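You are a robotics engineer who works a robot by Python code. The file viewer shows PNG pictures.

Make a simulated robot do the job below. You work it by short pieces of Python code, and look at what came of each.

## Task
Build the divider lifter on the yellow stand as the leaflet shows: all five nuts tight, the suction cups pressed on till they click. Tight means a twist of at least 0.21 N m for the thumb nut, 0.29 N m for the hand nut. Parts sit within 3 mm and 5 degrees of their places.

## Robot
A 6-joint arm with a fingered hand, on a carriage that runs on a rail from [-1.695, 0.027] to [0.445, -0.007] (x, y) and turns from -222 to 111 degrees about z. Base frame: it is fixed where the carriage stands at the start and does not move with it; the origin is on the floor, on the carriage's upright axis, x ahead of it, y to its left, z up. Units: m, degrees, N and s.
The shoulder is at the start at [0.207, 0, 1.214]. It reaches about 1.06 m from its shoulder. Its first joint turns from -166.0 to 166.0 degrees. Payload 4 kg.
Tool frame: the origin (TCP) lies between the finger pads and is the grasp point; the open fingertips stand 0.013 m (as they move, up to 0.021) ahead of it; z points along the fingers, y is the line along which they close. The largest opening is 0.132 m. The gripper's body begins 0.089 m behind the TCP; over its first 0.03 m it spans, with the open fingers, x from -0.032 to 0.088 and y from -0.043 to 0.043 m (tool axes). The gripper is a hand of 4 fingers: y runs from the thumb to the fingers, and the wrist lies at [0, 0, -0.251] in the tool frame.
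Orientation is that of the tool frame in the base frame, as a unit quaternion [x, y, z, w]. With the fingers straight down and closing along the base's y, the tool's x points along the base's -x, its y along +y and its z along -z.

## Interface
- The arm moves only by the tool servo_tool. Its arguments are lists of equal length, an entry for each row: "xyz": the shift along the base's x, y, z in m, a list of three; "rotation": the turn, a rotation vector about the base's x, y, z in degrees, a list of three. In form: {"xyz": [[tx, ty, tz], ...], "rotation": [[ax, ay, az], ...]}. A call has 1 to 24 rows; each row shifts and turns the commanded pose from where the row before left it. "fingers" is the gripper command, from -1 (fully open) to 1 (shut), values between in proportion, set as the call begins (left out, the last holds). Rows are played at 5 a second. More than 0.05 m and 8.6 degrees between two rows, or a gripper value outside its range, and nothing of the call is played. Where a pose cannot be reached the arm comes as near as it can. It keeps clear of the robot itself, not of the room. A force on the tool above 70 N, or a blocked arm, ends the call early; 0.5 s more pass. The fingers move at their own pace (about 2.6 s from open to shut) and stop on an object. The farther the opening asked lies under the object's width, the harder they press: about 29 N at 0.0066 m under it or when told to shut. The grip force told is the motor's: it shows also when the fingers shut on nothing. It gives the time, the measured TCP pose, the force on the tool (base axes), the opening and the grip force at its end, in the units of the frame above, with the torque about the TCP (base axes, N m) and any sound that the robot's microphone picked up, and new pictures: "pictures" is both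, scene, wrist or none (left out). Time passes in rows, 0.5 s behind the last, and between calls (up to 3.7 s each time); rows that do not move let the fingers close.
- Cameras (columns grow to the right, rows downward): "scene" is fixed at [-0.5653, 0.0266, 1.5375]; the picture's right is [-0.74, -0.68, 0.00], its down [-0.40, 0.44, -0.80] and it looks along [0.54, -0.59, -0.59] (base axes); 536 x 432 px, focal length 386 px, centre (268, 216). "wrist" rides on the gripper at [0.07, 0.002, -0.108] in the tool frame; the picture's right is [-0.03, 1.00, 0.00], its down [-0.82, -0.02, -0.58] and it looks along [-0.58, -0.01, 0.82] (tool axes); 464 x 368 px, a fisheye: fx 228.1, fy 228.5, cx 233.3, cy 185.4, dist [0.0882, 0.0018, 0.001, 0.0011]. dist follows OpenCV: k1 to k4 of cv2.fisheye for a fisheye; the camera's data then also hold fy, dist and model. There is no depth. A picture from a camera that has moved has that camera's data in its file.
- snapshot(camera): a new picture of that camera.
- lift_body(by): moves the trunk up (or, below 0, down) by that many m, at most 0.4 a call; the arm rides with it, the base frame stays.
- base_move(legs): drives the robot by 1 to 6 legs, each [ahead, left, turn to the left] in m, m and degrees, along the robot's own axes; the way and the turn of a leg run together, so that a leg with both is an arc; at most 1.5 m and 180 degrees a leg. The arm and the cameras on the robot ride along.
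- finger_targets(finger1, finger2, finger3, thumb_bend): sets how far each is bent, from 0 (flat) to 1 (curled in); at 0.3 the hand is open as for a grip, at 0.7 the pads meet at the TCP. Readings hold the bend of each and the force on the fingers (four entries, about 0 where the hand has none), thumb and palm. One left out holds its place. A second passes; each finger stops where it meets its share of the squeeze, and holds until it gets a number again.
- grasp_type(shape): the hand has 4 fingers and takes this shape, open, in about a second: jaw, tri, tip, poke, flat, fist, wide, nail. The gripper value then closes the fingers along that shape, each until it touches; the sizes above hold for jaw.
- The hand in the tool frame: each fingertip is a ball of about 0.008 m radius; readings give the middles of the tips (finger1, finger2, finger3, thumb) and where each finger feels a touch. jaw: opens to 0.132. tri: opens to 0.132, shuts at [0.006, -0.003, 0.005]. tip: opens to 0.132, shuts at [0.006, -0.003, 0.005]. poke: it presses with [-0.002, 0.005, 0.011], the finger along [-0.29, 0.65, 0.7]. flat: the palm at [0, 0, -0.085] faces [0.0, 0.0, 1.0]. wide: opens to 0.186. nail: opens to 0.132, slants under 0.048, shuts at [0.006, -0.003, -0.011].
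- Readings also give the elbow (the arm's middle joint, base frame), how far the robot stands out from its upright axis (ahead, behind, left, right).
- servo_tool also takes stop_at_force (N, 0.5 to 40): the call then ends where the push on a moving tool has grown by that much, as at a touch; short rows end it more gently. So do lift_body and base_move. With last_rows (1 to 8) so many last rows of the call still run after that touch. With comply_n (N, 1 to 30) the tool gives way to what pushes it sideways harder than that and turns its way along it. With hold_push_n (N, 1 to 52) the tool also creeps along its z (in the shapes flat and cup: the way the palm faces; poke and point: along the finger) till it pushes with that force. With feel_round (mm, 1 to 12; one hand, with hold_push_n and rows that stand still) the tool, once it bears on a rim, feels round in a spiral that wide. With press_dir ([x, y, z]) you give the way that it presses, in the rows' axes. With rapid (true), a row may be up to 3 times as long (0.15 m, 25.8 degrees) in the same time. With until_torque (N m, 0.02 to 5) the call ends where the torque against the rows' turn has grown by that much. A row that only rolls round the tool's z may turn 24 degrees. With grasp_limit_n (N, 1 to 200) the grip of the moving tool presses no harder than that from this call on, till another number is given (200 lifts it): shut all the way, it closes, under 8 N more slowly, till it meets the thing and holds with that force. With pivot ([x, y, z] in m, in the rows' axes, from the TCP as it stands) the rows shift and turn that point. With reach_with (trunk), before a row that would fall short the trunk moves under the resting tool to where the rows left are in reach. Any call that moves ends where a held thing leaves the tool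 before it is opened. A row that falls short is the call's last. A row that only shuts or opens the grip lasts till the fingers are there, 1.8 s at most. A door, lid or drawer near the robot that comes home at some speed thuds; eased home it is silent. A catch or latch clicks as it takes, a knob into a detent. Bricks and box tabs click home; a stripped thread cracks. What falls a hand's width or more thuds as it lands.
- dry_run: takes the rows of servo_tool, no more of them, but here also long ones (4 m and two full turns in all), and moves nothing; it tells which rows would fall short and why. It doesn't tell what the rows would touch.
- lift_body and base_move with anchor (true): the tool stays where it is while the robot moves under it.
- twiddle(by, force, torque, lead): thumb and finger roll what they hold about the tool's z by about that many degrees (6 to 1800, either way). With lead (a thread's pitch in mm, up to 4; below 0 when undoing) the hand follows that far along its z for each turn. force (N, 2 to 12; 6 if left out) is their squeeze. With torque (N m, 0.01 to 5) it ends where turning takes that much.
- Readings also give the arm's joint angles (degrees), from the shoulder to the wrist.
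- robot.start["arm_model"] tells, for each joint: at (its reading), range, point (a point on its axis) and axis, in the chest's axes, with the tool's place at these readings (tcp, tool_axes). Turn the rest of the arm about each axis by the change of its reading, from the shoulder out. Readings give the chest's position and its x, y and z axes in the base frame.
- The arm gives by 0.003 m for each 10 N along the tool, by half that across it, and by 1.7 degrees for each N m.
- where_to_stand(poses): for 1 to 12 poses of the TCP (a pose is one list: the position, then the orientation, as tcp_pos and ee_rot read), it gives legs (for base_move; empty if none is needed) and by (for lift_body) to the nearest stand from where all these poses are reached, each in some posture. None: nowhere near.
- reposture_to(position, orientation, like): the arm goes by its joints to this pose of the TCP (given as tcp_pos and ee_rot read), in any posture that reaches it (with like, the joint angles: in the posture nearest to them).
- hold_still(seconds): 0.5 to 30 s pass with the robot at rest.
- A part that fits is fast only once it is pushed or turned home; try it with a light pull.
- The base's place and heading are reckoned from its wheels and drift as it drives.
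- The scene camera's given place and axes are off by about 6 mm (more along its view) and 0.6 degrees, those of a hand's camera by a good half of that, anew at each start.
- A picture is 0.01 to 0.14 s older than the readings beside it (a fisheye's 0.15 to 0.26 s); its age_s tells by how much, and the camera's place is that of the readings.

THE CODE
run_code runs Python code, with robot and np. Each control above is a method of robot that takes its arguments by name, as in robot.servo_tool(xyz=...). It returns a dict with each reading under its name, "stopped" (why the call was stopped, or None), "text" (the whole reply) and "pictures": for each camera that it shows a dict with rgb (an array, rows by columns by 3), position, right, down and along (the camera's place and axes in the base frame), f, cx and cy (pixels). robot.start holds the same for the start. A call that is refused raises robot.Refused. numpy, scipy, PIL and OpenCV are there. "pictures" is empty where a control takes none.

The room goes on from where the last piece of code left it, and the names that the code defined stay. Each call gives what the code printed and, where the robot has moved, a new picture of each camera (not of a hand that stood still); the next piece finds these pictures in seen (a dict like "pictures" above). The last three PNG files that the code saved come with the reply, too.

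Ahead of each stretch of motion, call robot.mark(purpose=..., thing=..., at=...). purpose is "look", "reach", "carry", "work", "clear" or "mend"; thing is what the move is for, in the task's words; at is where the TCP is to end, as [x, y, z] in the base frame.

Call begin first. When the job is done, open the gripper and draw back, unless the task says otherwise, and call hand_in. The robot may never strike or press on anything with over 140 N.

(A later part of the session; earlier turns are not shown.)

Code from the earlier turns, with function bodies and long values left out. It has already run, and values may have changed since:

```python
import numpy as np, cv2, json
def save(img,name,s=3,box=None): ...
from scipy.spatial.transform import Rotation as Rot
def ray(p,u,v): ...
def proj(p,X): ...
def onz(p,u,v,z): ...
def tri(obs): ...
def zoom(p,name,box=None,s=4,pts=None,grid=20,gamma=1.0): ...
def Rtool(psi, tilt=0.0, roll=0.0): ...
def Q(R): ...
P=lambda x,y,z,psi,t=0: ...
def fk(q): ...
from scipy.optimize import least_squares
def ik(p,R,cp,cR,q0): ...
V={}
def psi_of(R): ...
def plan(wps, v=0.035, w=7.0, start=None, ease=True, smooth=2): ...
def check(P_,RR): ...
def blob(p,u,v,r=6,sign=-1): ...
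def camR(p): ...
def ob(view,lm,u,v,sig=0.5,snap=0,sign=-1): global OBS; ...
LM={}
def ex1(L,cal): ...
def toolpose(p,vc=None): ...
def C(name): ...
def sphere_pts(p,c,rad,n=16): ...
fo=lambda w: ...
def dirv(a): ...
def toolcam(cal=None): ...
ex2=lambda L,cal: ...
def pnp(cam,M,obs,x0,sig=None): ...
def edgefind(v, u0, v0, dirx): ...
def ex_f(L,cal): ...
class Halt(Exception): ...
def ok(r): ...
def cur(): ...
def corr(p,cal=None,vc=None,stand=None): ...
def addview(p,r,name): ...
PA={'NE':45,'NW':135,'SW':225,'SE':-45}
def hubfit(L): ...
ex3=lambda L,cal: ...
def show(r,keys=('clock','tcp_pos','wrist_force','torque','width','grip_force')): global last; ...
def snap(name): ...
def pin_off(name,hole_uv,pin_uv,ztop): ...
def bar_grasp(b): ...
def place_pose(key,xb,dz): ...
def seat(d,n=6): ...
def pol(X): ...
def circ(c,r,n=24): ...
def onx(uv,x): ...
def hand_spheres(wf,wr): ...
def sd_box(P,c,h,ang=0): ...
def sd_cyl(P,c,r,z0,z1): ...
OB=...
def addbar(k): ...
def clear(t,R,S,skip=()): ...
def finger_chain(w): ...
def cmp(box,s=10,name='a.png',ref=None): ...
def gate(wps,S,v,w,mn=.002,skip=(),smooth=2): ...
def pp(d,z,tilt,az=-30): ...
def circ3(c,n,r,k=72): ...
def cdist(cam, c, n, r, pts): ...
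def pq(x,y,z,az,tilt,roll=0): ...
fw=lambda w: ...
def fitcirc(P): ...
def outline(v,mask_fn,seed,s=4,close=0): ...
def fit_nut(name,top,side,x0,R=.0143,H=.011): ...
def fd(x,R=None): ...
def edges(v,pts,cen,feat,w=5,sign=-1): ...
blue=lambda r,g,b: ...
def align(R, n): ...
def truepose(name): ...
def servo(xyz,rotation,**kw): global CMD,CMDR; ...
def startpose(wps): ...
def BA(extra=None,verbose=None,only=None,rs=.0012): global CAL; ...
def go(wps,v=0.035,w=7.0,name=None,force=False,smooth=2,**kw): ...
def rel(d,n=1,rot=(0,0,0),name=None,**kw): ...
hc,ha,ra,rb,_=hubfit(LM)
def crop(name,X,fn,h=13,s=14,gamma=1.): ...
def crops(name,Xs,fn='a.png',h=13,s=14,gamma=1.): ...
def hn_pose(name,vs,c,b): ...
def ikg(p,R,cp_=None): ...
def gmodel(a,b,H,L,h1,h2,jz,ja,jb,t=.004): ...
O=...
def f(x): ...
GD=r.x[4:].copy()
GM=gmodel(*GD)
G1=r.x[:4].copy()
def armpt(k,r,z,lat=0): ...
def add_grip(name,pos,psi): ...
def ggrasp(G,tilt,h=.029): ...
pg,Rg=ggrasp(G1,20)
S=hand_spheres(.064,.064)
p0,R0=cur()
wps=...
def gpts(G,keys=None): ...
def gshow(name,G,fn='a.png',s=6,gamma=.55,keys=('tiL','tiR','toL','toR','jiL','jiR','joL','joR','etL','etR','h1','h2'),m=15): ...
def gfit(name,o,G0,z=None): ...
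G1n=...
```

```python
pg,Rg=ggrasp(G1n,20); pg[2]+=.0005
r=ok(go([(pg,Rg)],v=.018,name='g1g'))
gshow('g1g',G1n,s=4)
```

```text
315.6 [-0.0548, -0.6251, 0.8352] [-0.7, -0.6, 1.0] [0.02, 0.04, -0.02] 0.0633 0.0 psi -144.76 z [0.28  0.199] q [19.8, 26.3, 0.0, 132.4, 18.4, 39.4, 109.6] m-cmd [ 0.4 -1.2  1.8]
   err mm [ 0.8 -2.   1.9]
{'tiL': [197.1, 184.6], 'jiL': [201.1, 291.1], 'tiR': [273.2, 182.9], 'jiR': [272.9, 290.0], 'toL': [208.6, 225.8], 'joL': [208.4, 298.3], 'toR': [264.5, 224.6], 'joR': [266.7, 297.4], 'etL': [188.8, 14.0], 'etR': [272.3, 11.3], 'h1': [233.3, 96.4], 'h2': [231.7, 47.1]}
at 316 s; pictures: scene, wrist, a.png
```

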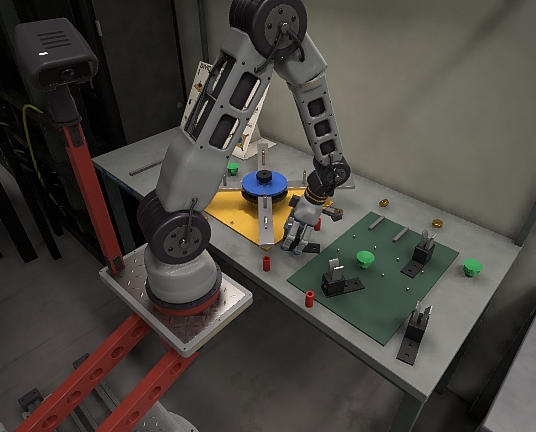

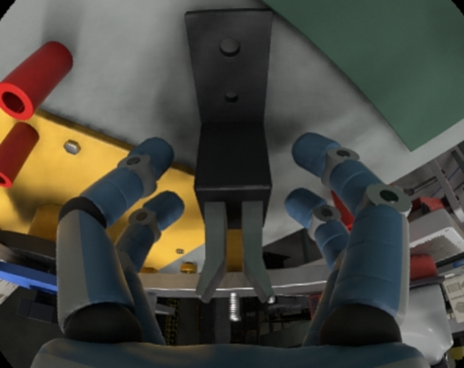

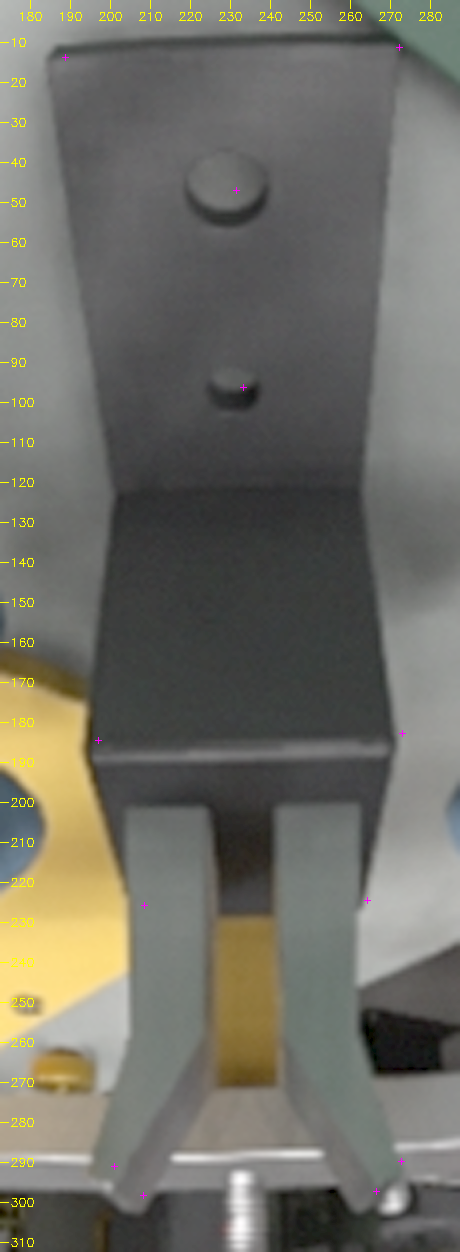

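```python
G1g=gfit('g1g',dict(tiL=(193.7,187),tiR=(270.7,185.3),h1=(230.6,96.3),h2=(229,46.3),etL=(184.8,14),etR=(272,11.3)),G1n)
def tips_in(G,R=None):
    p,R=cur(); Z=Rot.from_euler('z',-G[3])
    for x in(.018,-.018): print('tip pair',x,np.round(Z.apply(p+R@[x,0,.0045]-G[:3])*1e3,1))
tips_in(G1g); print(last['fingertips'] if 'fingertips' in last else [k for k in last])
```

```text
G [-0.054  -0.6239  0.8013] -145.06 res [-0.2 -0.3  0.1  0.   0.3  0.9  0.3  0.7  0.9 -0.8 -1.3 -0.5  0.9]
tip pair 0.018 [16.7  0.6 23.5]
tip pair -0.018 [-17.1   0.5  35.8]
[[0.0182, 0.0398, 0.0057], [-0.0176, 0.0383, 0.0052], [-0.0177, -0.0393, 0.0049], [0.0185, -0.0395, 0.0047]]
at 316 s; pictures: none, as the robot has not moved
```

```python
r=ok(rel([0,0,0],1,fingers=1))
r=ok(rel([0,0,0],2,name='g1c'))
print(last['bend'] if 'bend' in last else '', [ (k,last[k]) for k in last if 'finger' in k])
zoom(V['g1c'],'a.png',(150,0,320,320),4,grid=10,gamma=.55)
```

```text
317.6 [-0.0544, -0.6251, 0.8349] [0.6, -0.7, 0.2] [0.0, 0.01, 0.06] 0.0312 29.3 psi -144.76 z [0.28  0.199] q [19.8, 26.3, 0.0, 132.4, 18.5, 39.3, 109.6] m-cmd [ 0.8 -1.2  1.5]
   | mean force: [0.1, 0.15, 0.11]
   | touch: [[0.0177, 0.019, 0.0048], [-0.0173, 0.018, 0.0044], [-0.0181, -0.0179, 0.0045], [0.0175, -0.0162, 0.0051]]
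318.1 [-0.0545, -0.6251, 0.835] [1.1, -0.7, -0.6] [0.0, -0.02, 0.06] 0.0313 29.2 psi -144.52 z [0.281 0.2  ] q [19.8, 26.3, 0.0, 132.4, 18.5, 39.3, 109.5] m-cmd [ 0.7 -1.2  1.6]
   | mean force: [1.16, -0.25, 0.03]
   | touch: [[0.0174, 0.0189, 0.0049], [-0.0176, 0.0179, 0.0054], [-0.0172, -0.0182, 0.0044], [0.0178, -0.0172, 0.0042]]
[0.61, 0.61, 0.62, 0.61] [('finger forces', [25.9, 25.9, 24.3, 0.0, 28.3, 0.1]), ('fingertips', [[0.0178, 0.0237, 0.0034], [-0.0175, 0.0227, 0.0048], [-0.0183, -0.0217, 0.0045], [0.0181, -0.0219, 0.005]])]
at 318 s; pictures: scene, wrist, a.png
```

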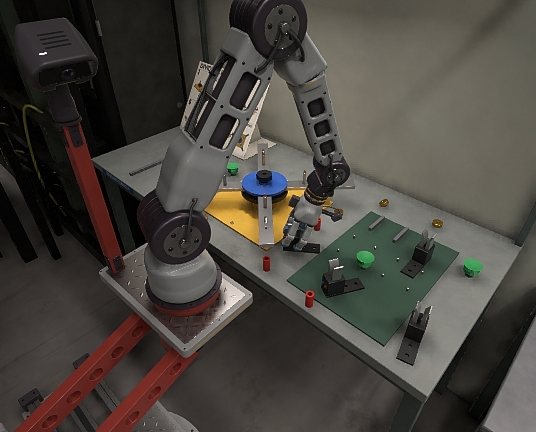

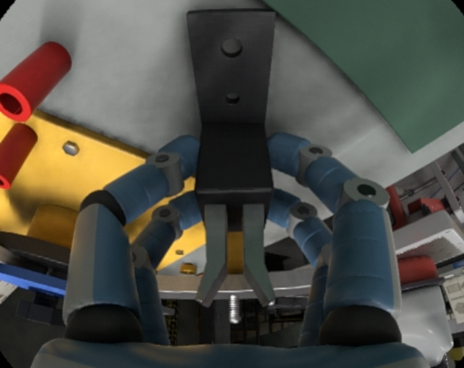

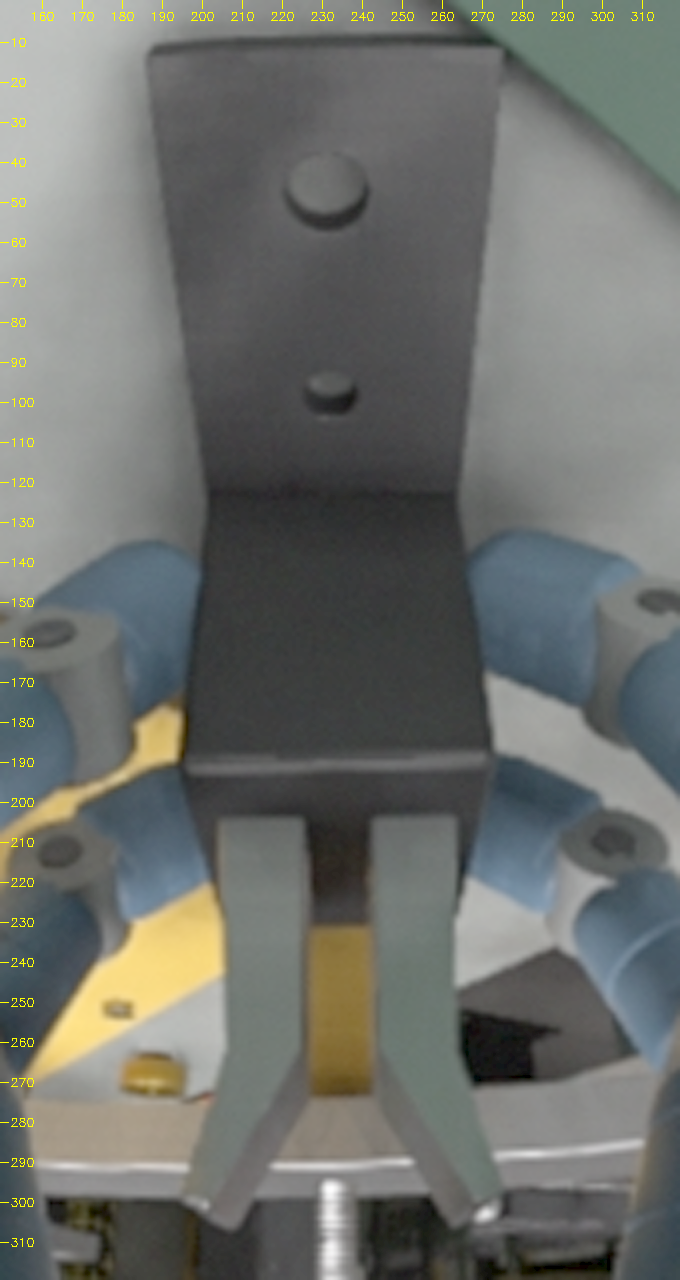

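```python
def inhand(o,x0=None,tilt=20,prior=.3):
    cam=toolcam(); Rn=Rtool(0,tilt).T
    t0=-Rn@([0,0,.029]-.0045*Rtool(0,tilt)[:,2])
    def f(x):
        R=Rot.from_rotvec(x[3:]).as_matrix()@Rn
        return np.r_[np.concatenate([proj(cam,x[:3]+R@GM[k])-uv for k,uv in o.items()]),np.degrees(x[3:])*prior]
    r=least_squares(f,np.r_[t0,0,0,0],x_scale=.001); print('in hand: d mm',np.round((r.x[:3]-t0)*1e3,1),'rot',np.round(np.degrees(r.x[3:]),2),'res',np.round(r.fun[:-3],1))
    return r.x[:3],Rot.from_rotvec(r.x[3:]).as_matrix()@Rn
tg,Rgt=inhand(dict(tiL=(194.5,190),tiR=(273,188.6),h1=(232,97.5),h2=(231,47),etL=(186,13.8),etR=(275.3,12),jiL=(198.5,299),jiR=(271.5,298.5)))
def toolfor(h2,psi,tg=None,Rgt=None):
    # tool pose that puts the held gripper level, bracket toward psi, with the bottom of its big hole at h2
    tg=globals()['tg'] if tg is None else tg; Rgt=globals()['Rgt'] if Rgt is None else Rgt
    Z=Rot.from_euler('z',psi,degrees=True).as_matrix(); o=np.array(h2)-Z@[GM['h2'][0],0,0]; R=Z@Rgt.T; return o-R@tg,R
def vcam(p,R):
    c=toolcam(); c.update(position=p+R@c['position'],right=R@c['right'],down=R@c['down'],along=R@c['along']); return c
def preview(p,R,pts,base='g1c',fn='a.png'):
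    c=vcam(p,R); zoom(V[base],fn,None,2,pts=[proj(c,X) for X in pts],grid=40)
k='NW'; pts=[armpt(k,r_,z) for r_,z in((.1934,.881),(.1934,.9),(.2204,.881),(.2204,.888))]
ph,Rh=toolfor(armpt(k,.1934,.912),PA[k]+ha+180); print(ph)
d=armpt(k,.2,.915,.036); pm,Rm=toolfor(d,PA[k]+ha+180-22); print(pm,ikg(pm,Rm),ikg(ph,Rh))
preview(pm,Rm,pts); preview(ph,Rh,pts,fn='b.png')
```

```text
in hand: d mm [ 1.6  0.5 -1.1] rot [0.35 1.46 0.45] res [ 0.2  0.1 -0.5  0.3  0.3  0.7  0.2  0.7  0.7 -0.9 -1.  -0.8  0.4  0.2 -0.3 -0.2]
[-0.0349 -0.5369  0.9447]
[-0.0447 -0.544   0.9477] (array([  3.1,   5.1,   0. , 139. , -10.9,  56. ,  72.8]), 0.0) (array([ -4.1,   2.5,   0. , 143. , -17.3,  52.5,  63. ]), 0.0)
at 318 s; pictures: a.png, b.png
```

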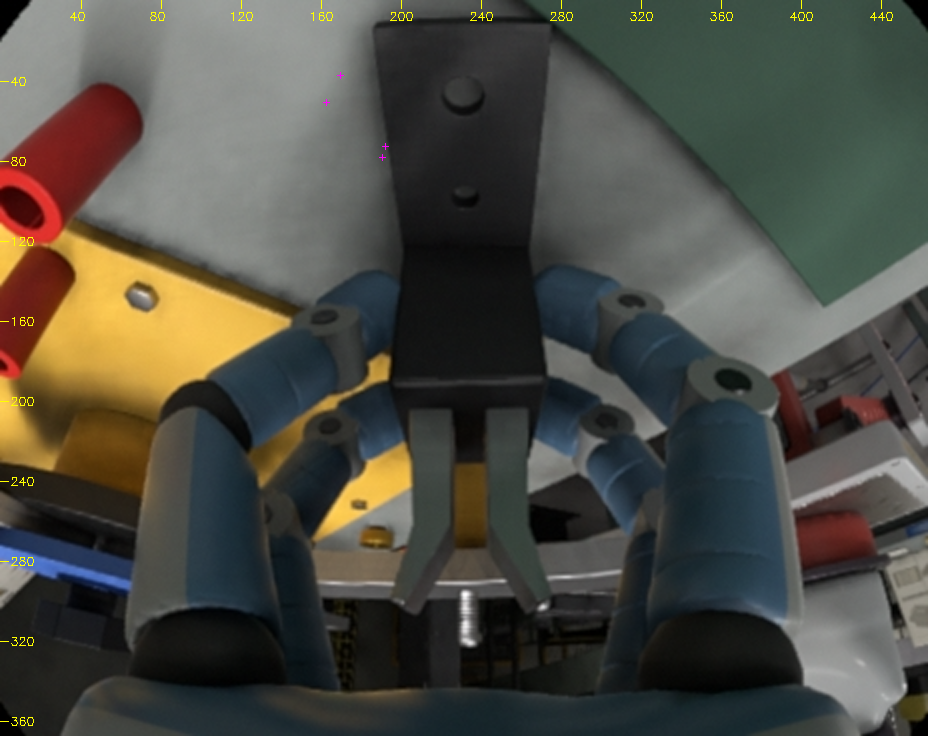

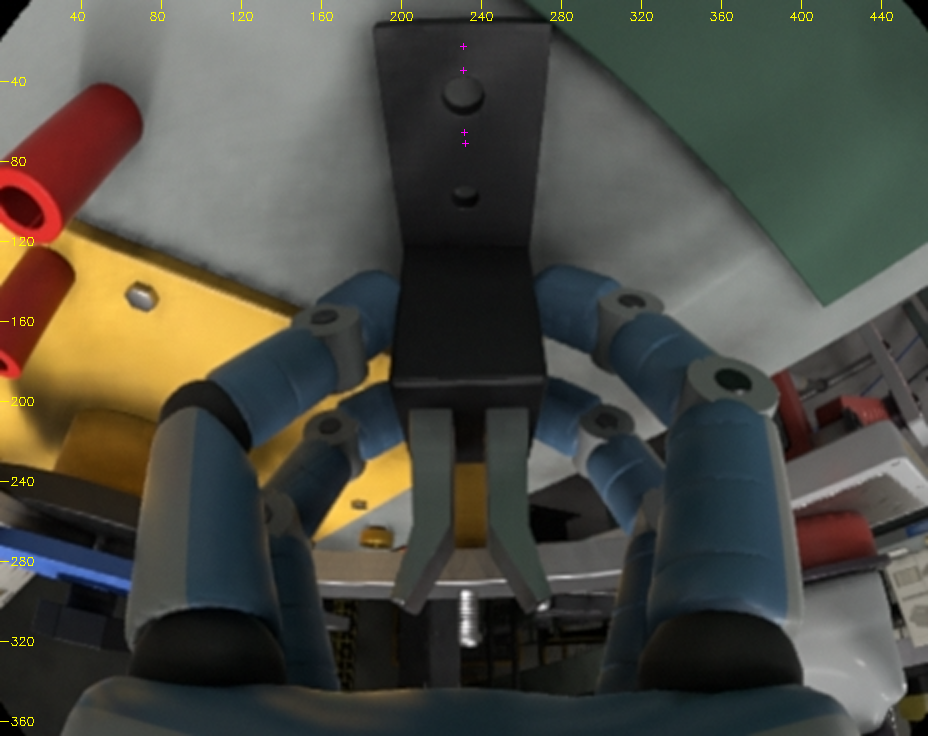

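```python
O.update(g1h=dict(tiL=(208.2,84.5),tiR=(258,82.7),jiL=(209.7,138),jiR=(257.8,136.5),joL=(213.5,162.5),joR=(255.7,161.7),h1=(232.3,37.3),h2=(231,3.5)),
         g1g=dict(tiL=(193.7,187),tiR=(270.7,185.3),h1=(230.6,96.3),h2=(229,46.3),etL=(184.8,14),etR=(272,11.3),jiL=(197.5,293.5),jiR=(271,292.5)))
vs=list(O)
def f(x):
    M=gmodel(*x[4:13]); R=Rot.from_euler('z',x[3]); off=x[13:].reshape(-1,3)
    return np.r_[np.concatenate([proj(C(v),x[:3]+off[i]+R.apply(M[k]))-uv for i,v in enumerate(vs) for k,uv in O[v].items()]),(x[2]-.8)*1000,off.ravel()*500]
r=least_squares(f,np.r_[G1,GD,np.zeros(3*len(vs))],x_scale=.001)
print(np.round(r.x[:13],4),np.degrees(r.x[3]),np.round(r.x[13:]*1e3,1),np.round(np.abs(r.fun).max(),2),np.round(r.fun.std(),2))
GD=r.x[4:13].copy(); GM=gmodel(*GD)
tg,Rgt=inhand(dict(tiL=(194.5,190),tiR=(273,188.6),h1=(232,97.5),h2=(231,47),etL=(186,13.8),etR=(275.3,12),jiL=(198.5,299),jiR=(271.5,298.5)),prior=2)
d=armpt(k,.202,.916,.046); pm,Rm=toolfor(d,PA[k]+ha+180-20); print(pm,ikg(pm,Rm))
print([np.round(proj(vcam(pm,Rm),X)) for X in pts])
def gspheres():
    S=[]
    for x in np.linspace(-.024,.078,22):
        for y in (-.015,-.0075,0,.0075,.015): S.append([x,y,.0025,.0025])
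    for x in (-.022,0,.02):
        for y in(-.015,.015):
            for z in(.015,.03,.046): S.append([x,y,z,.0035])
    S=np.array(S); S[:,:3]=tg+S[:,:3]@Rgt.T; return S
for n in('g1b','g1j'): OB.pop(n,None)
S=np.vstack([hand_spheres(.031,.031),gspheres()])
p0,R0=cur()
wps=[(p0+[0,0,.06],R0),(p0+[0,.004,.118],Rtool(-130,20)),(pm+[-.004,-.025,.006],Rtool(-90,20)),(pm,Rm)]
gate(wps,S,.028,7,mn=.004,skip=('table',))
robot.mark(purpose='carry',thing='gripper',at=toolfor(armpt(k,.1934,.881),PA[k]+ha+180)[0].tolist())
r=ok(go(wps,v=.028,w=7,name='g1m'))
zoom(V['g1m'],'a.png',(100,0,320,200),5,pts=[proj(C('g1m'),X) for X in pts],grid=10,gamma=.7)
```

```text
[-0.0534 -0.6233  0.8    -2.5265  0.0221  0.0174  0.0491  0.0808  0.0382  0.0653  0.0933  0.0117  0.0144] -144.75792918249815 [ 0.6 -0.8  0.6  0.5 -0.3 -0.8  0.1 -0.1  0.  -0.6  1.3 -0.6 -0.6 -0.1  0.9] 1.23 0.39
in hand: d mm [ 0.7  0.8 -1.5] rot [0.08 0.2  0.24] res [-0.3  0.3  0.4  0.4  0.5  0.5  0.2  0.   0.6 -0.2 -1.1 -0.5 -0.4 -0.1  0.3 -0.3]
[-0.0554 -0.5498  0.9481] (array([  4.9,   4.9,   0. , 138.7, -11.6,  54.9,  69.7]), 0.0)
[array([155.,  40.]), array([146.,  53.]), array([177.,  75.]), array([175.,  81.])]
clearance 0.0153 plate row 0 of 15
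321.4 [-0.054, -0.5496, 0.9482] [0.5, 0.3, -2.1] [0.01, 0.02, 0.02] 0.0318 29.3 psi -65.97 z [-0.14   0.312] q [4.8, 5.0, 0.0, 138.8, -11.6, 54.5, 70.3] m-cmd [1.  0.1 0.1]
   | touch: [[0.0171, 0.0188, 0.0039], [-0.0177, 0.0182, 0.0055], [-0.0178, -0.0176, 0.0036], [0.0178, -0.0167, 0.0049]]
   err mm [1.4 0.2 0.1]
at 321 s; pictures: scene, wrist, a.png
```

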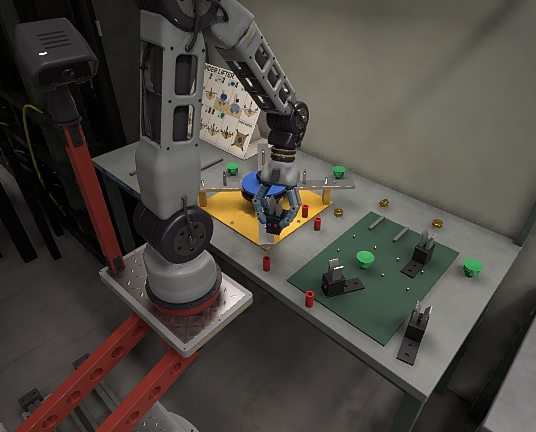

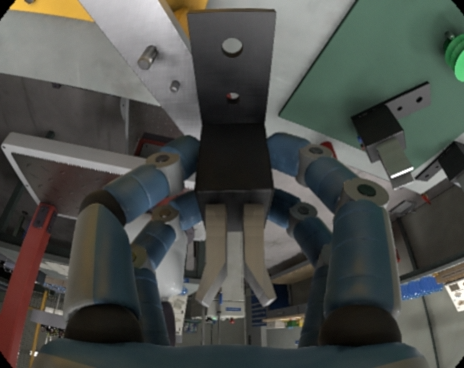

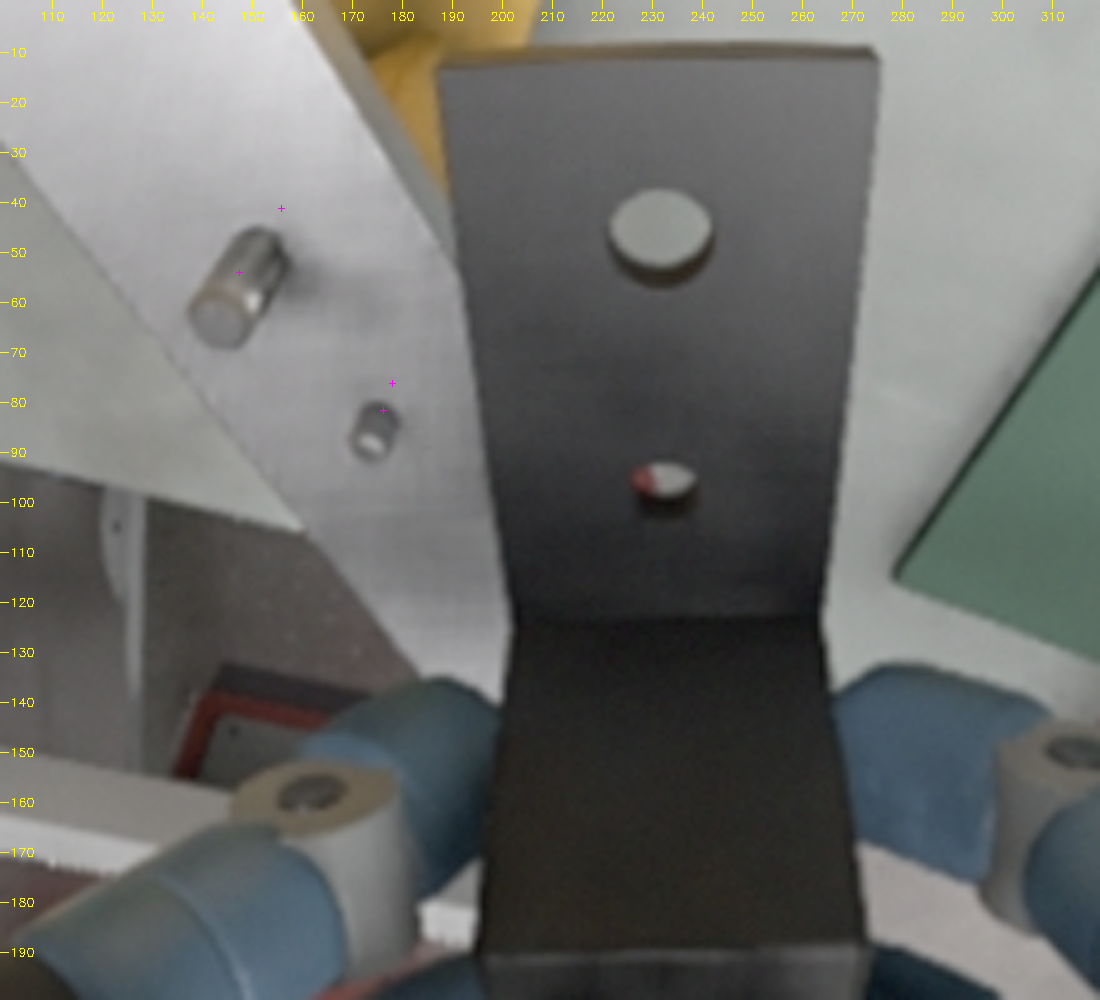

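```python
zoom(V['g1m'],'a.png',(130,38,190,98),16,grid=5,gamma=1.2)
c=C('g1m')
sb=onz(c,152,50.3,.881); pb=onz(c,175.6,83.6,.881); print(sb,pb,np.linalg.norm(pb-sb),np.degrees(np.arctan2(*(pb-sb)[1::-1])),PA['NW']+ha)
for z in (.897,.899,.901,.903): print(z,onz(c,143.8,63.5,z))
for z in (.885,.887,.889): print(z,onz(c,174,87.8,z))
for uv in [(100,29),(130,66.5),(160,105),(183,134)]: print('edgeL',onz(c,*uv,.881))
for uv in [(157.5,0),(174,28),(191,54)]: print('edgeR',onz(c,*uv,.881))
print(np.linalg.norm(sb[:2]-hc[:2]))
print(tri([(C('g1m'),143.8,63.5),(C('g1h'),235.3,212)]),tri([(C('g1m'),152,50.3),(C('g1h'),235,195.5)]))
```

```text
[ 0.0106 -0.5768  0.881 ] [-0.0092 -0.5579  0.881 ] 0.02731219787414019 136.28683912288605 134.20779550431757
0.897 [ 0.0111 -0.5754  0.897 ]
0.899 [ 0.0107 -0.5765  0.899 ]
0.901 [ 0.0103 -0.5777  0.901 ]
0.903 [ 0.0099 -0.5788  0.903 ]
0.885 [-0.009  -0.5569  0.885 ]
0.887 [-0.0091 -0.5582  0.887 ]
0.889 [-0.0091 -0.5595  0.889 ]
edgeL [ 0.0448 -0.5822  0.881 ]
edgeL [ 0.023  -0.5614  0.881 ]
edgeL [-0.0021 -0.5365  0.881 ]
edgeL [-0.0251 -0.5139  0.881 ]
edgeR [ 0.0135 -0.6075  0.881 ]
edgeR [ 0.0007 -0.5946  0.881 ]
edgeR [-0.0133 -0.5819  0.881 ]
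0.19733514648295836
(array([ 0.0119, -0.5752,  0.8943]), [[-0.1, -2.1], [1.2, 0.6]]) (array([ 0.0116, -0.5757,  0.8765]), [[-0.1, -1.6], [1.0, 0.5]])
at 321 s; pictures: a.png
```

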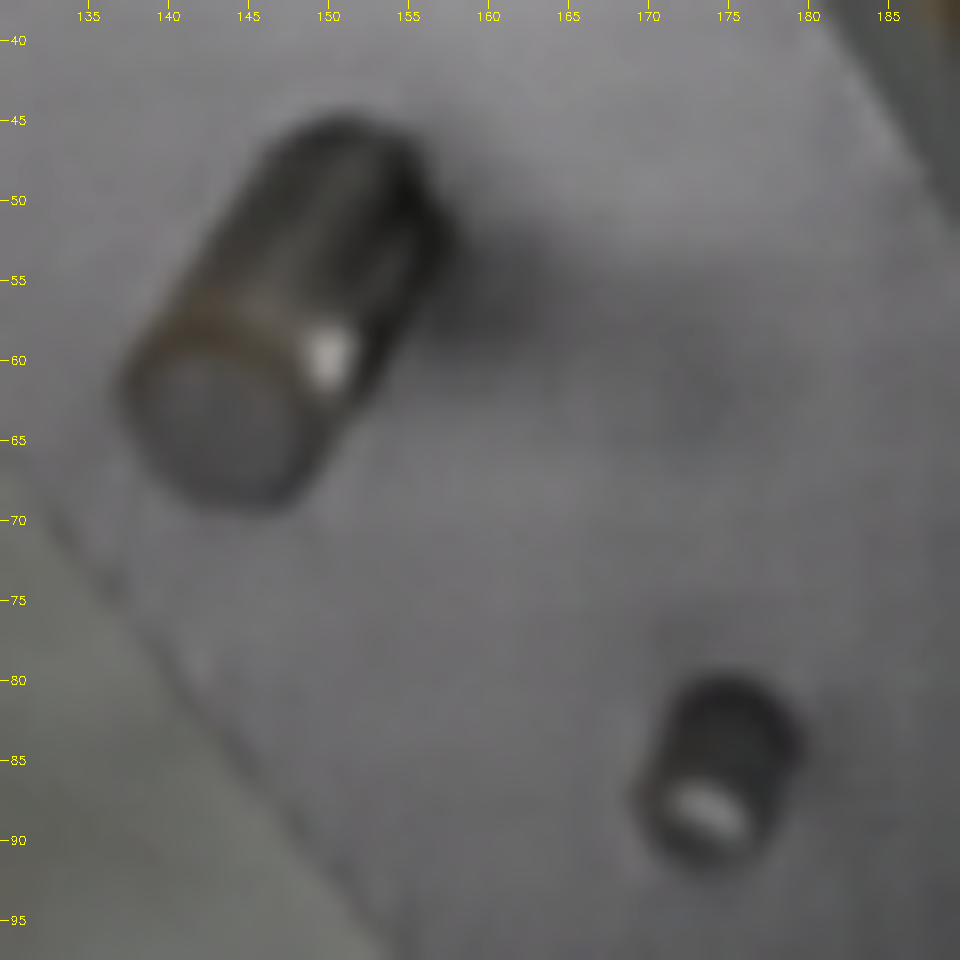

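```python
snap('g1m2')
print(V['g1m']['position'],V['g1m2']['position'],V['g1m'].get('age_s'),V['g1m2'].get('age_s'),seen['wrist']['position'])
a=np.hstack([V[n]['rgb'][30:110,120:200] for n in('g1m','g1m2')]+[seen['wrist']['rgb'][30:110,120:200]])
zoom(a,'a.png',None,6,grid=10)
c=C('g1m2')
print('mat corner',onz(c,278.5,115,.803),'earlier',onz(C('m1'),118.5,148.5,.803),onz(C('g1h'),370,86,.803))
print('scrN',proj(c,LM['scrN']))
zoom(V['g1m2'],'b.png',(0,0,464,200),3,pts=[proj(c,LM[k_]) for k_ in('scrN','g2h1','g2h2','cup3')],grid=20)
```

```text
[-0.0129 -0.6442  1.0255] [-0.0129 -0.6442  1.0255] 0.193 0.193 [-0.0129 -0.644   1.025 ]
mat corner [-0.1294 -0.5125  0.803 ] earlier [-0.1282 -0.5148  0.803 ] [-0.13   -0.5113  0.803 ]
scrN [ 29.836  -12.9404]
at 321 s; pictures: a.png, b.png
```

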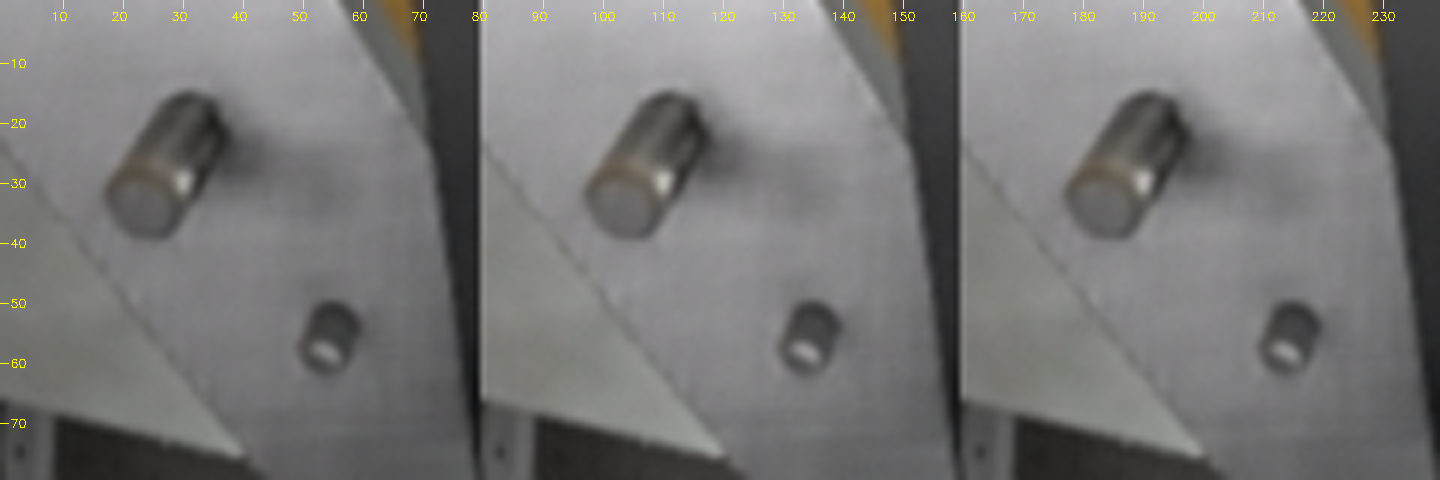

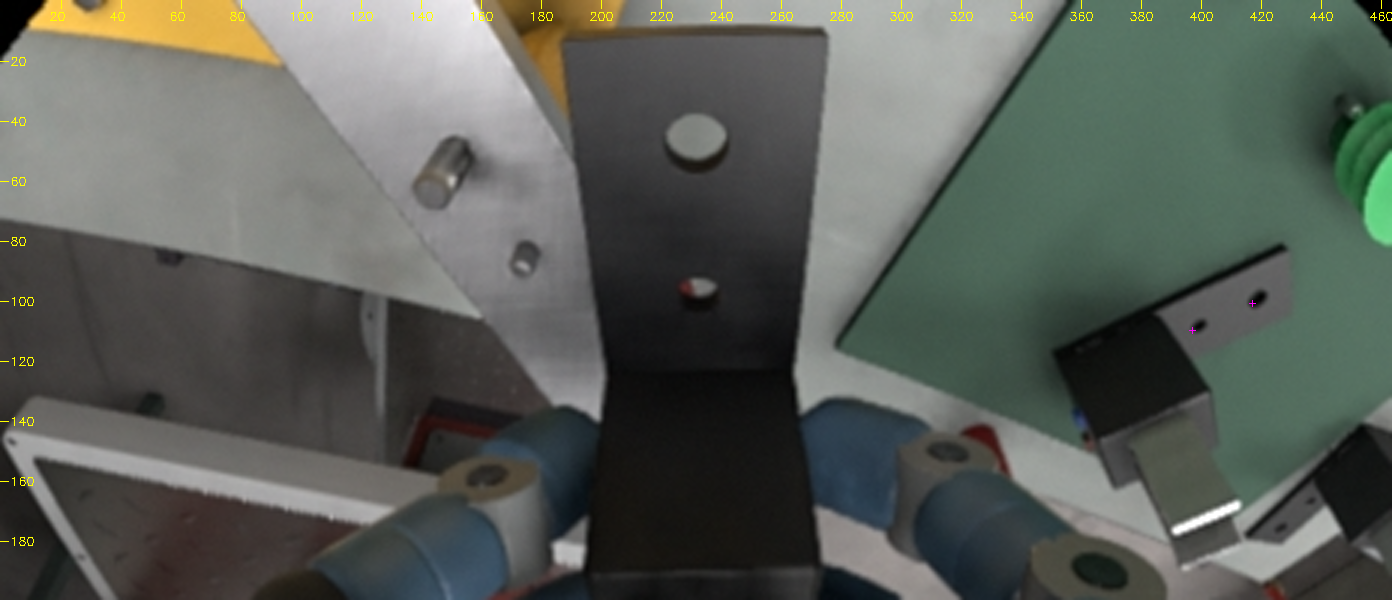

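```python
r=show(robot.hold_still(seconds=.5)); snap('g1m3')
a=np.hstack([V[n]['rgb'][30:110,120:200] for n in('g1m','g1m3')])
zoom(a,'a.png',None,8,grid=10)
c=C('g1m3'); print(c['position'],C('g1m')['position'])
zoom(V['g1m3'],'b.png',(130,28,190,98),14,pts=[proj(c,X) for X in pts],grid=5,gamma=1.2)
```

```text
321.9 [-0.0543, -0.5497, 0.9482] [-0.1, 0.1, -2.2] [0.02, 0.0, 0.0] 0.0318 29.7 psi -65.98 z [-0.142  0.313] q [4.9, 5.0, 0.0, 138.8, -11.6, 54.5, 70.3] m-cmd [0.7 0.  0.1]
   | mean force: [-0.34, 0.05, -2.04]
   | touch: [[0.0177, 0.0192, 0.0037], [-0.0174, 0.0181, 0.0047], [-0.0175, -0.0184, 0.0039], [0.0181, -0.0172, 0.0052]]
[-0.0134 -0.6465  1.0195] [-0.0133 -0.6458  1.0199]
at 322 s; pictures: scene, wrist, a.png, b.png
```

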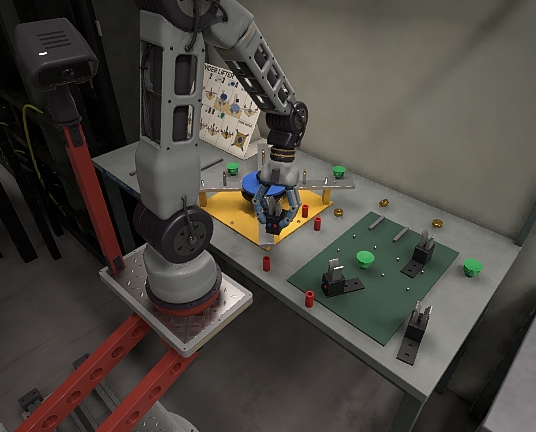

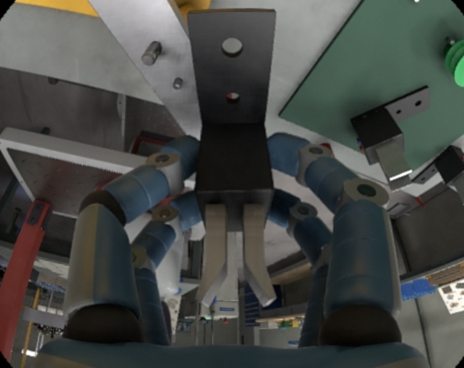

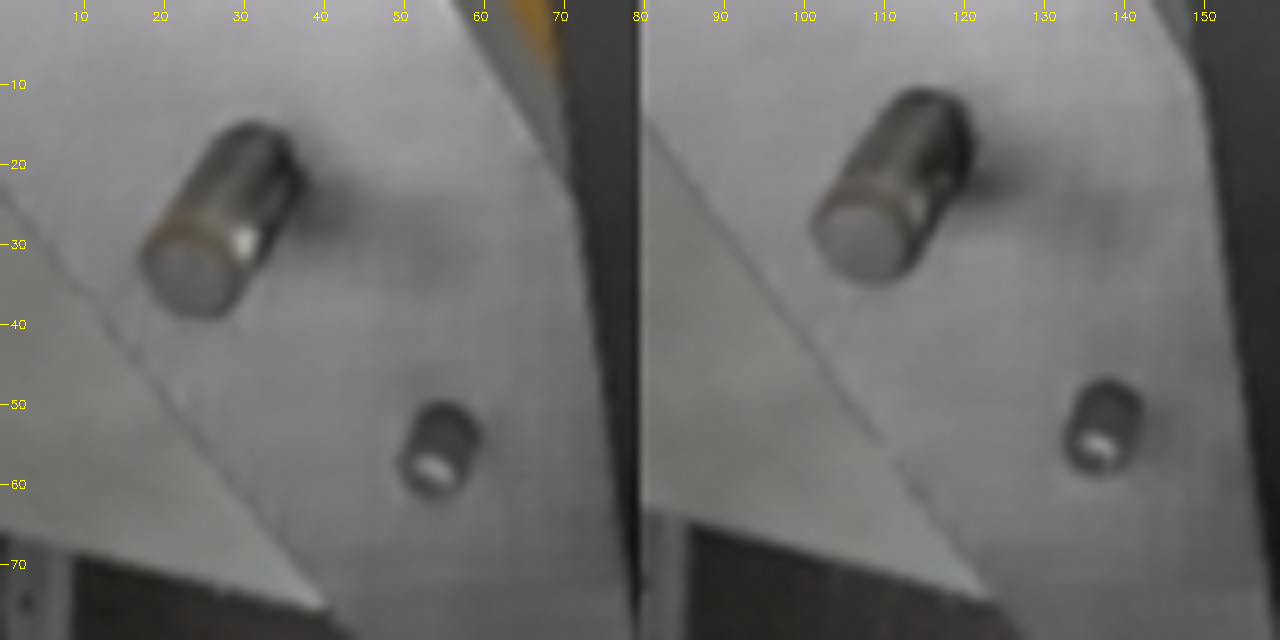

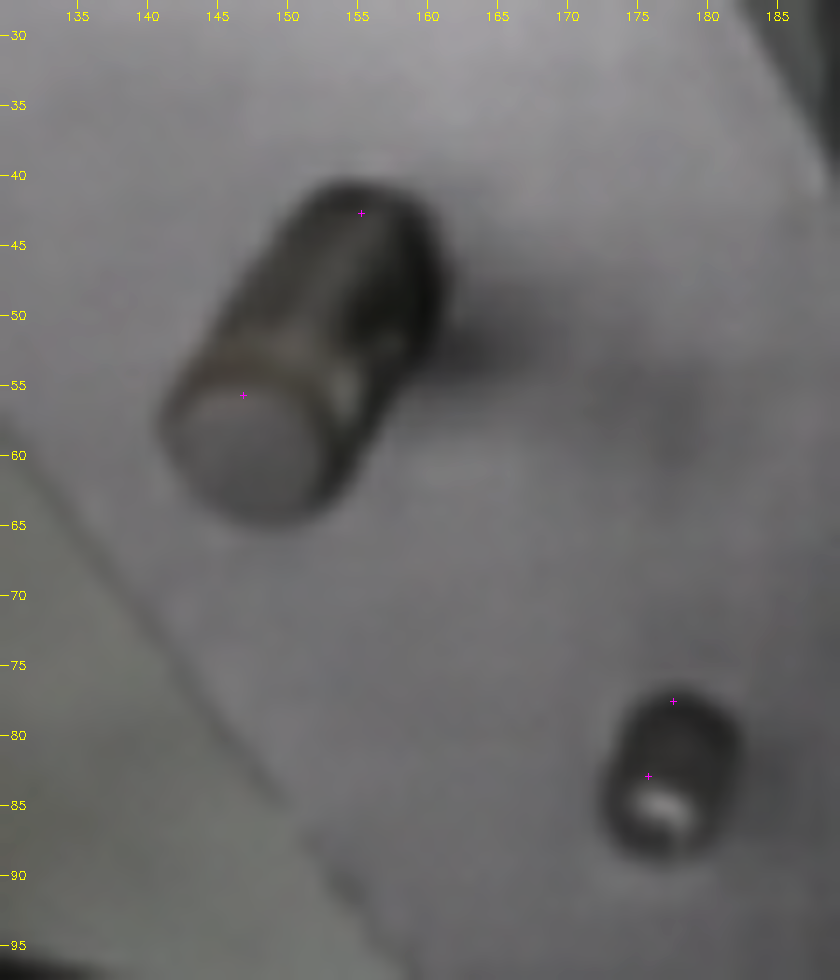

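```python
def go(wps,v=0.035,w=7.0,name=None,force=False,smooth=2,**kw):
    xyz,rot,P_,RR=plan(wps,v,w,smooth=smooth,start=startpose(list(wps)))
    bad,q=check(P_,RR)
    if bad and not force:
        print('NOT PLAYED',bad[0],bad[-1]); raise Halt('unreachable')
    if name: xyz=np.vstack([xyz,np.zeros((2,3))]); rot=np.vstack([rot,np.zeros((2,3))])
    n=len(xyz); k=int(np.ceil(n/24)); idx=np.array_split(np.arange(n),k)
    for j,i in enumerate(idx):
        r=servo(xyz[i].tolist(),rot[i].tolist(),**kw)
        if r['stopped']: break
    show(r); print('   err mm',np.round((np.array(r['tcp_pos'])-P_[-1])*1000,1))
    if name: snap(name)
    return r
def rel(d,n=1,rot=(0,0,0),name=None,**kw):
    z=[[0,0,0]]*2 if name and (np.any(d) or np.any(rot)) else []
    r=servo([(np.array(d,float)/n).tolist()]*n+z,[(np.array(rot,float)/n).tolist()]*n+z,**kw); show(r)
    if name: snap(name)
    return r
c=C('g1m3')
sb=onz(c,155.2,46.3,.881); pb=onz(c,178.3,80.8,.881); print(sb,pb,np.linalg.norm(pb-sb),np.degrees(np.arctan2(*(pb-sb)[1::-1])),PA['NW']+ha)
for z in (.897,.899,.901): print(z,onz(c,147.6,59.3,z))
for z in (.885,.887,.889): print(z,onz(c,176.7,85,z))
print(np.linalg.norm(sb[:2]-hc[:2]),np.degrees(np.arctan2(*(sb-hc)[1::-1])))
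print('dia',np.linalg.norm(onz(c,141.3,56,.897)-onz(c,154,62.5,.897)),np.linalg.norm(onz(c,172.7,82,.885)-onz(c,181.8,84.7,.885)))
zoom(V['g1m3'],'a.png',(70,0,290,140),6,grid=10,gamma=.8)
```

```text
[ 0.009 -0.581  0.881] [-0.0104 -0.5617  0.881 ] 0.027395637943007273 135.23550558377596 134.20779550431757
0.897 [ 0.0092 -0.5797  0.897 ]
0.899 [ 0.0089 -0.5807  0.899 ]
0.901 [ 0.0085 -0.5818  0.901 ]
0.885 [-0.0102 -0.5607  0.885 ]
0.887 [-0.0103 -0.562   0.887 ]
0.889 [-0.0103 -0.5633  0.889 ]
0.19531109452962603 133.8166271064318
dia 0.007955673670897107 0.00620044103822865
at 322 s; pictures: a.png
```

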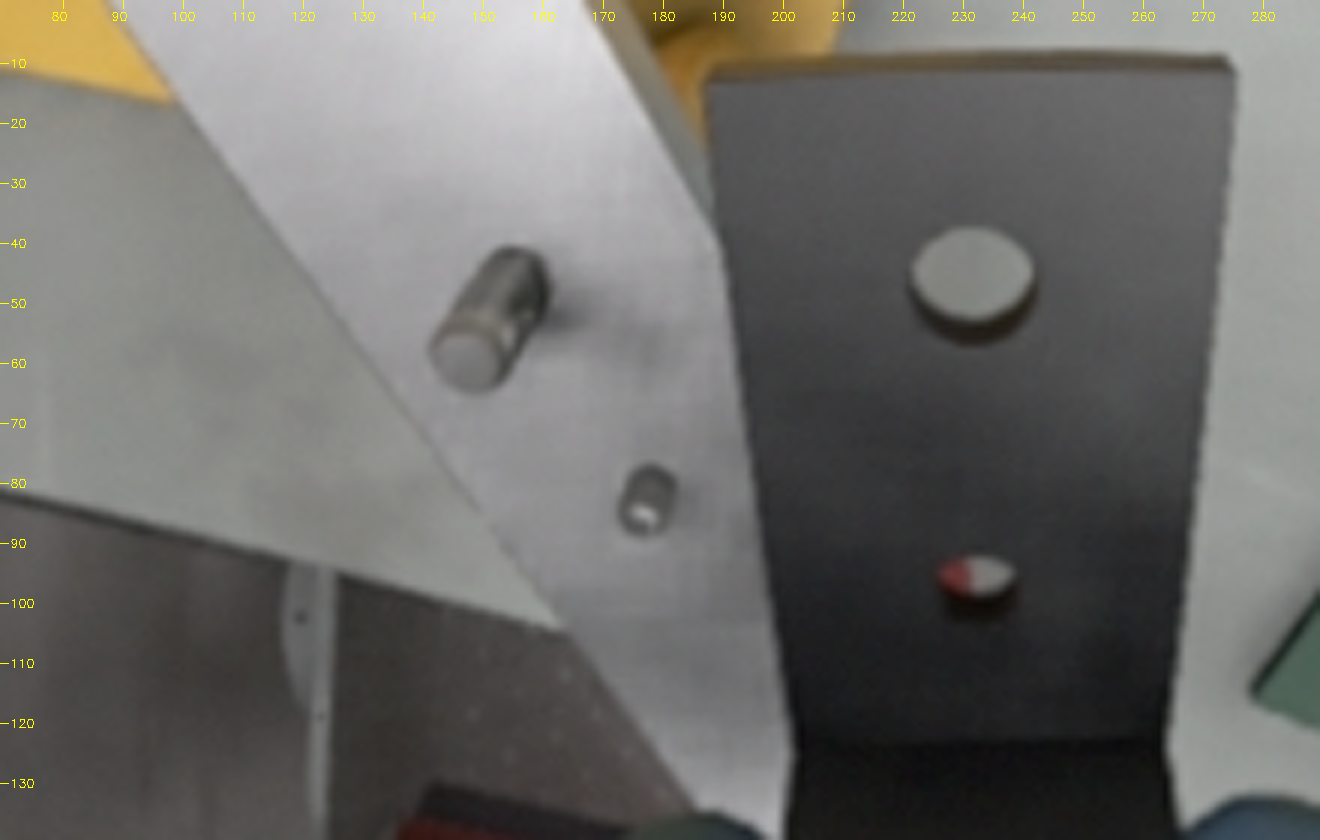

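```python
STUD={'NW':np.array([.009,-.581])}; ADIR={'NW':134.5}
k='NW'
ph,Rh=toolfor(np.r_[STUD[k],.9035],ADIR[k]+180)
r=ok(go([(ph+[-.002,-.002,.005],Rh),(ph,Rh)],v=.008,w=5,name='g1p'))
def holeview(name,k,fn='a.png'):
    c=C(name); P=[proj(c,X) for X in circ(np.r_[STUD[k],.8995],.0032,12)]
    p,R=cur(); h=p+R@(tg+Rgt@[GM['h2'][0],0,0]); print('hole bottom',h,'off mm',np.round((h[:2]-STUD[k])*1e3,1),'psi',psi_of(R@Rgt),'tilt',np.degrees((R@Rgt)[:2,2]))
    q=proj(toolcam(),tg+Rgt@GM['h2'])
    zoom(V[name],fn,(q[0]-55,q[1]-40,q[0]+55,q[1]+75),9,pts=P,grid=5,gamma=.8)
holeview('g1p',k)
```

```text
323.9 [-0.0351, -0.5346, 0.9335] [-0.3, -0.2, -2.9] [0.01, -0.01, -0.01] 0.0313 28.7 psi -45.57 z [-0.246  0.244] q [-3.1, 3.2, 0.0, 144.4, -17.5, 49.4, 63.1] m-cmd [ 1.1 -0.4 -2.1]
   | mean force: [0.23, -0.02, -2.56]
   | touch: [[0.0184, 0.0186, 0.0032], [-0.0186, 0.0192, 0.0048], [-0.0184, -0.0174, 0.0039], [0.0179, -0.0169, 0.005]]
   err mm [ 0.8 -0.4 -2.1]
hole bottom [ 0.0095 -0.5817  0.9014] off mm [ 0.5 -0.7] psi -45.73649976958008 tilt [0.215  0.1475]
at 324 s; pictures: scene, wrist, a.png
```

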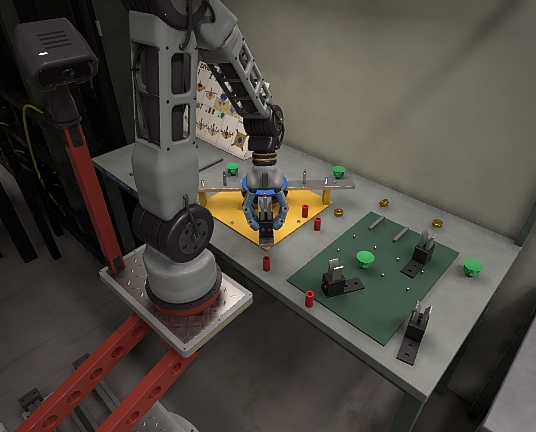

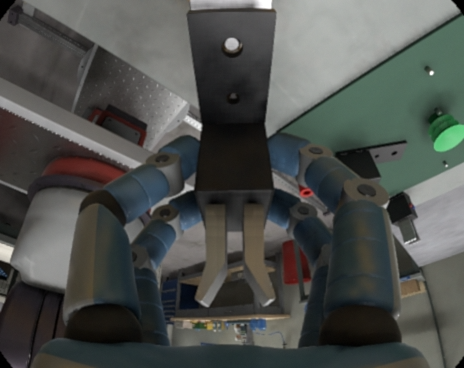

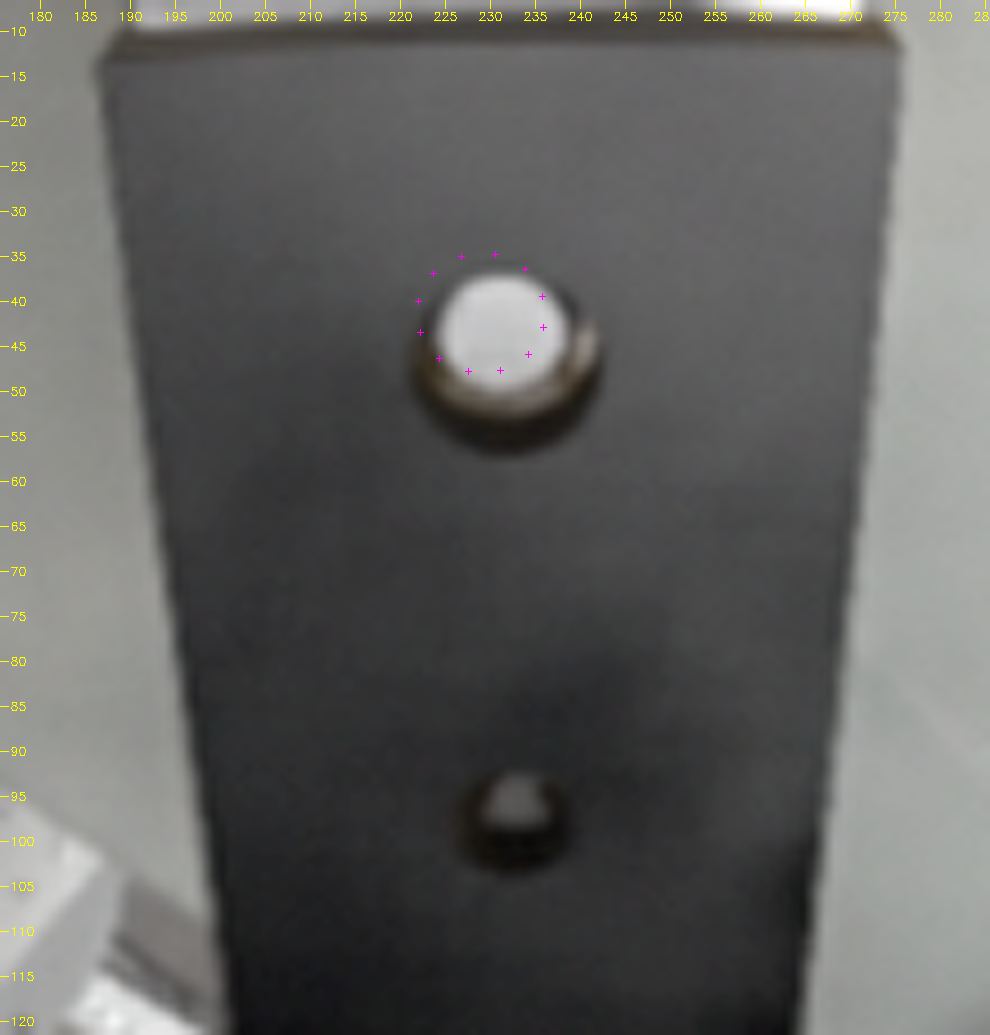

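```python
r=servo([[0,0,-.003]]*8,[[0,0,0]]*8,stop_at_force=7); show(r)
r=rel([0,0,0],2,name='g1s'); holeview('g1s',k)
```

```text
326.1 [-0.0363, -0.5356, 0.9152] [0.0, -0.2, -0.7] [0.02, 0.02, 0.03] 0.0314 29.0 psi -45.10 z [-0.25   0.244] q [-3.2, 5.7, 0.0, 145.4, -18.7, 45.8, 64.3] m-cmd [ 0.8 -0.3  0. ]
   | touch: [[0.0174, 0.0188, 0.0043], [-0.0186, 0.0181, 0.0054], [-0.0181, -0.0179, 0.0039], [0.0187, -0.0173, 0.0038]]
   | stopped in row 8: the force on the tool changed by as much as was asked; the commanded pose now lies on the row's line, as far along as the tool got
326.6 [-0.0363, -0.5357, 0.9152] [-0.1, 0.5, -0.3] [-0.01, 0.03, 0.0] 0.0314 28.9 psi -45.10 z [-0.25   0.244] q [-3.2, 5.7, 0.0, 145.4, -18.7, 45.8, 64.3] m-cmd [ 0.8 -0.4  0. ]
   | mean force: [-0.26, -0.31, -1.36]
   | touch: [[0.018, 0.0191, 0.0042], [-0.0173, 0.0179, 0.0052], [-0.0175, -0.0183, 0.0045], [0.0186, -0.017, 0.0039]]
hole bottom [ 0.0086 -0.5823  0.8828] off mm [-0.4 -1.3] psi -45.261658173232746 tilt [ 0.3736 -0.0045]
at 327 s; pictures: scene, wrist, a.png
```

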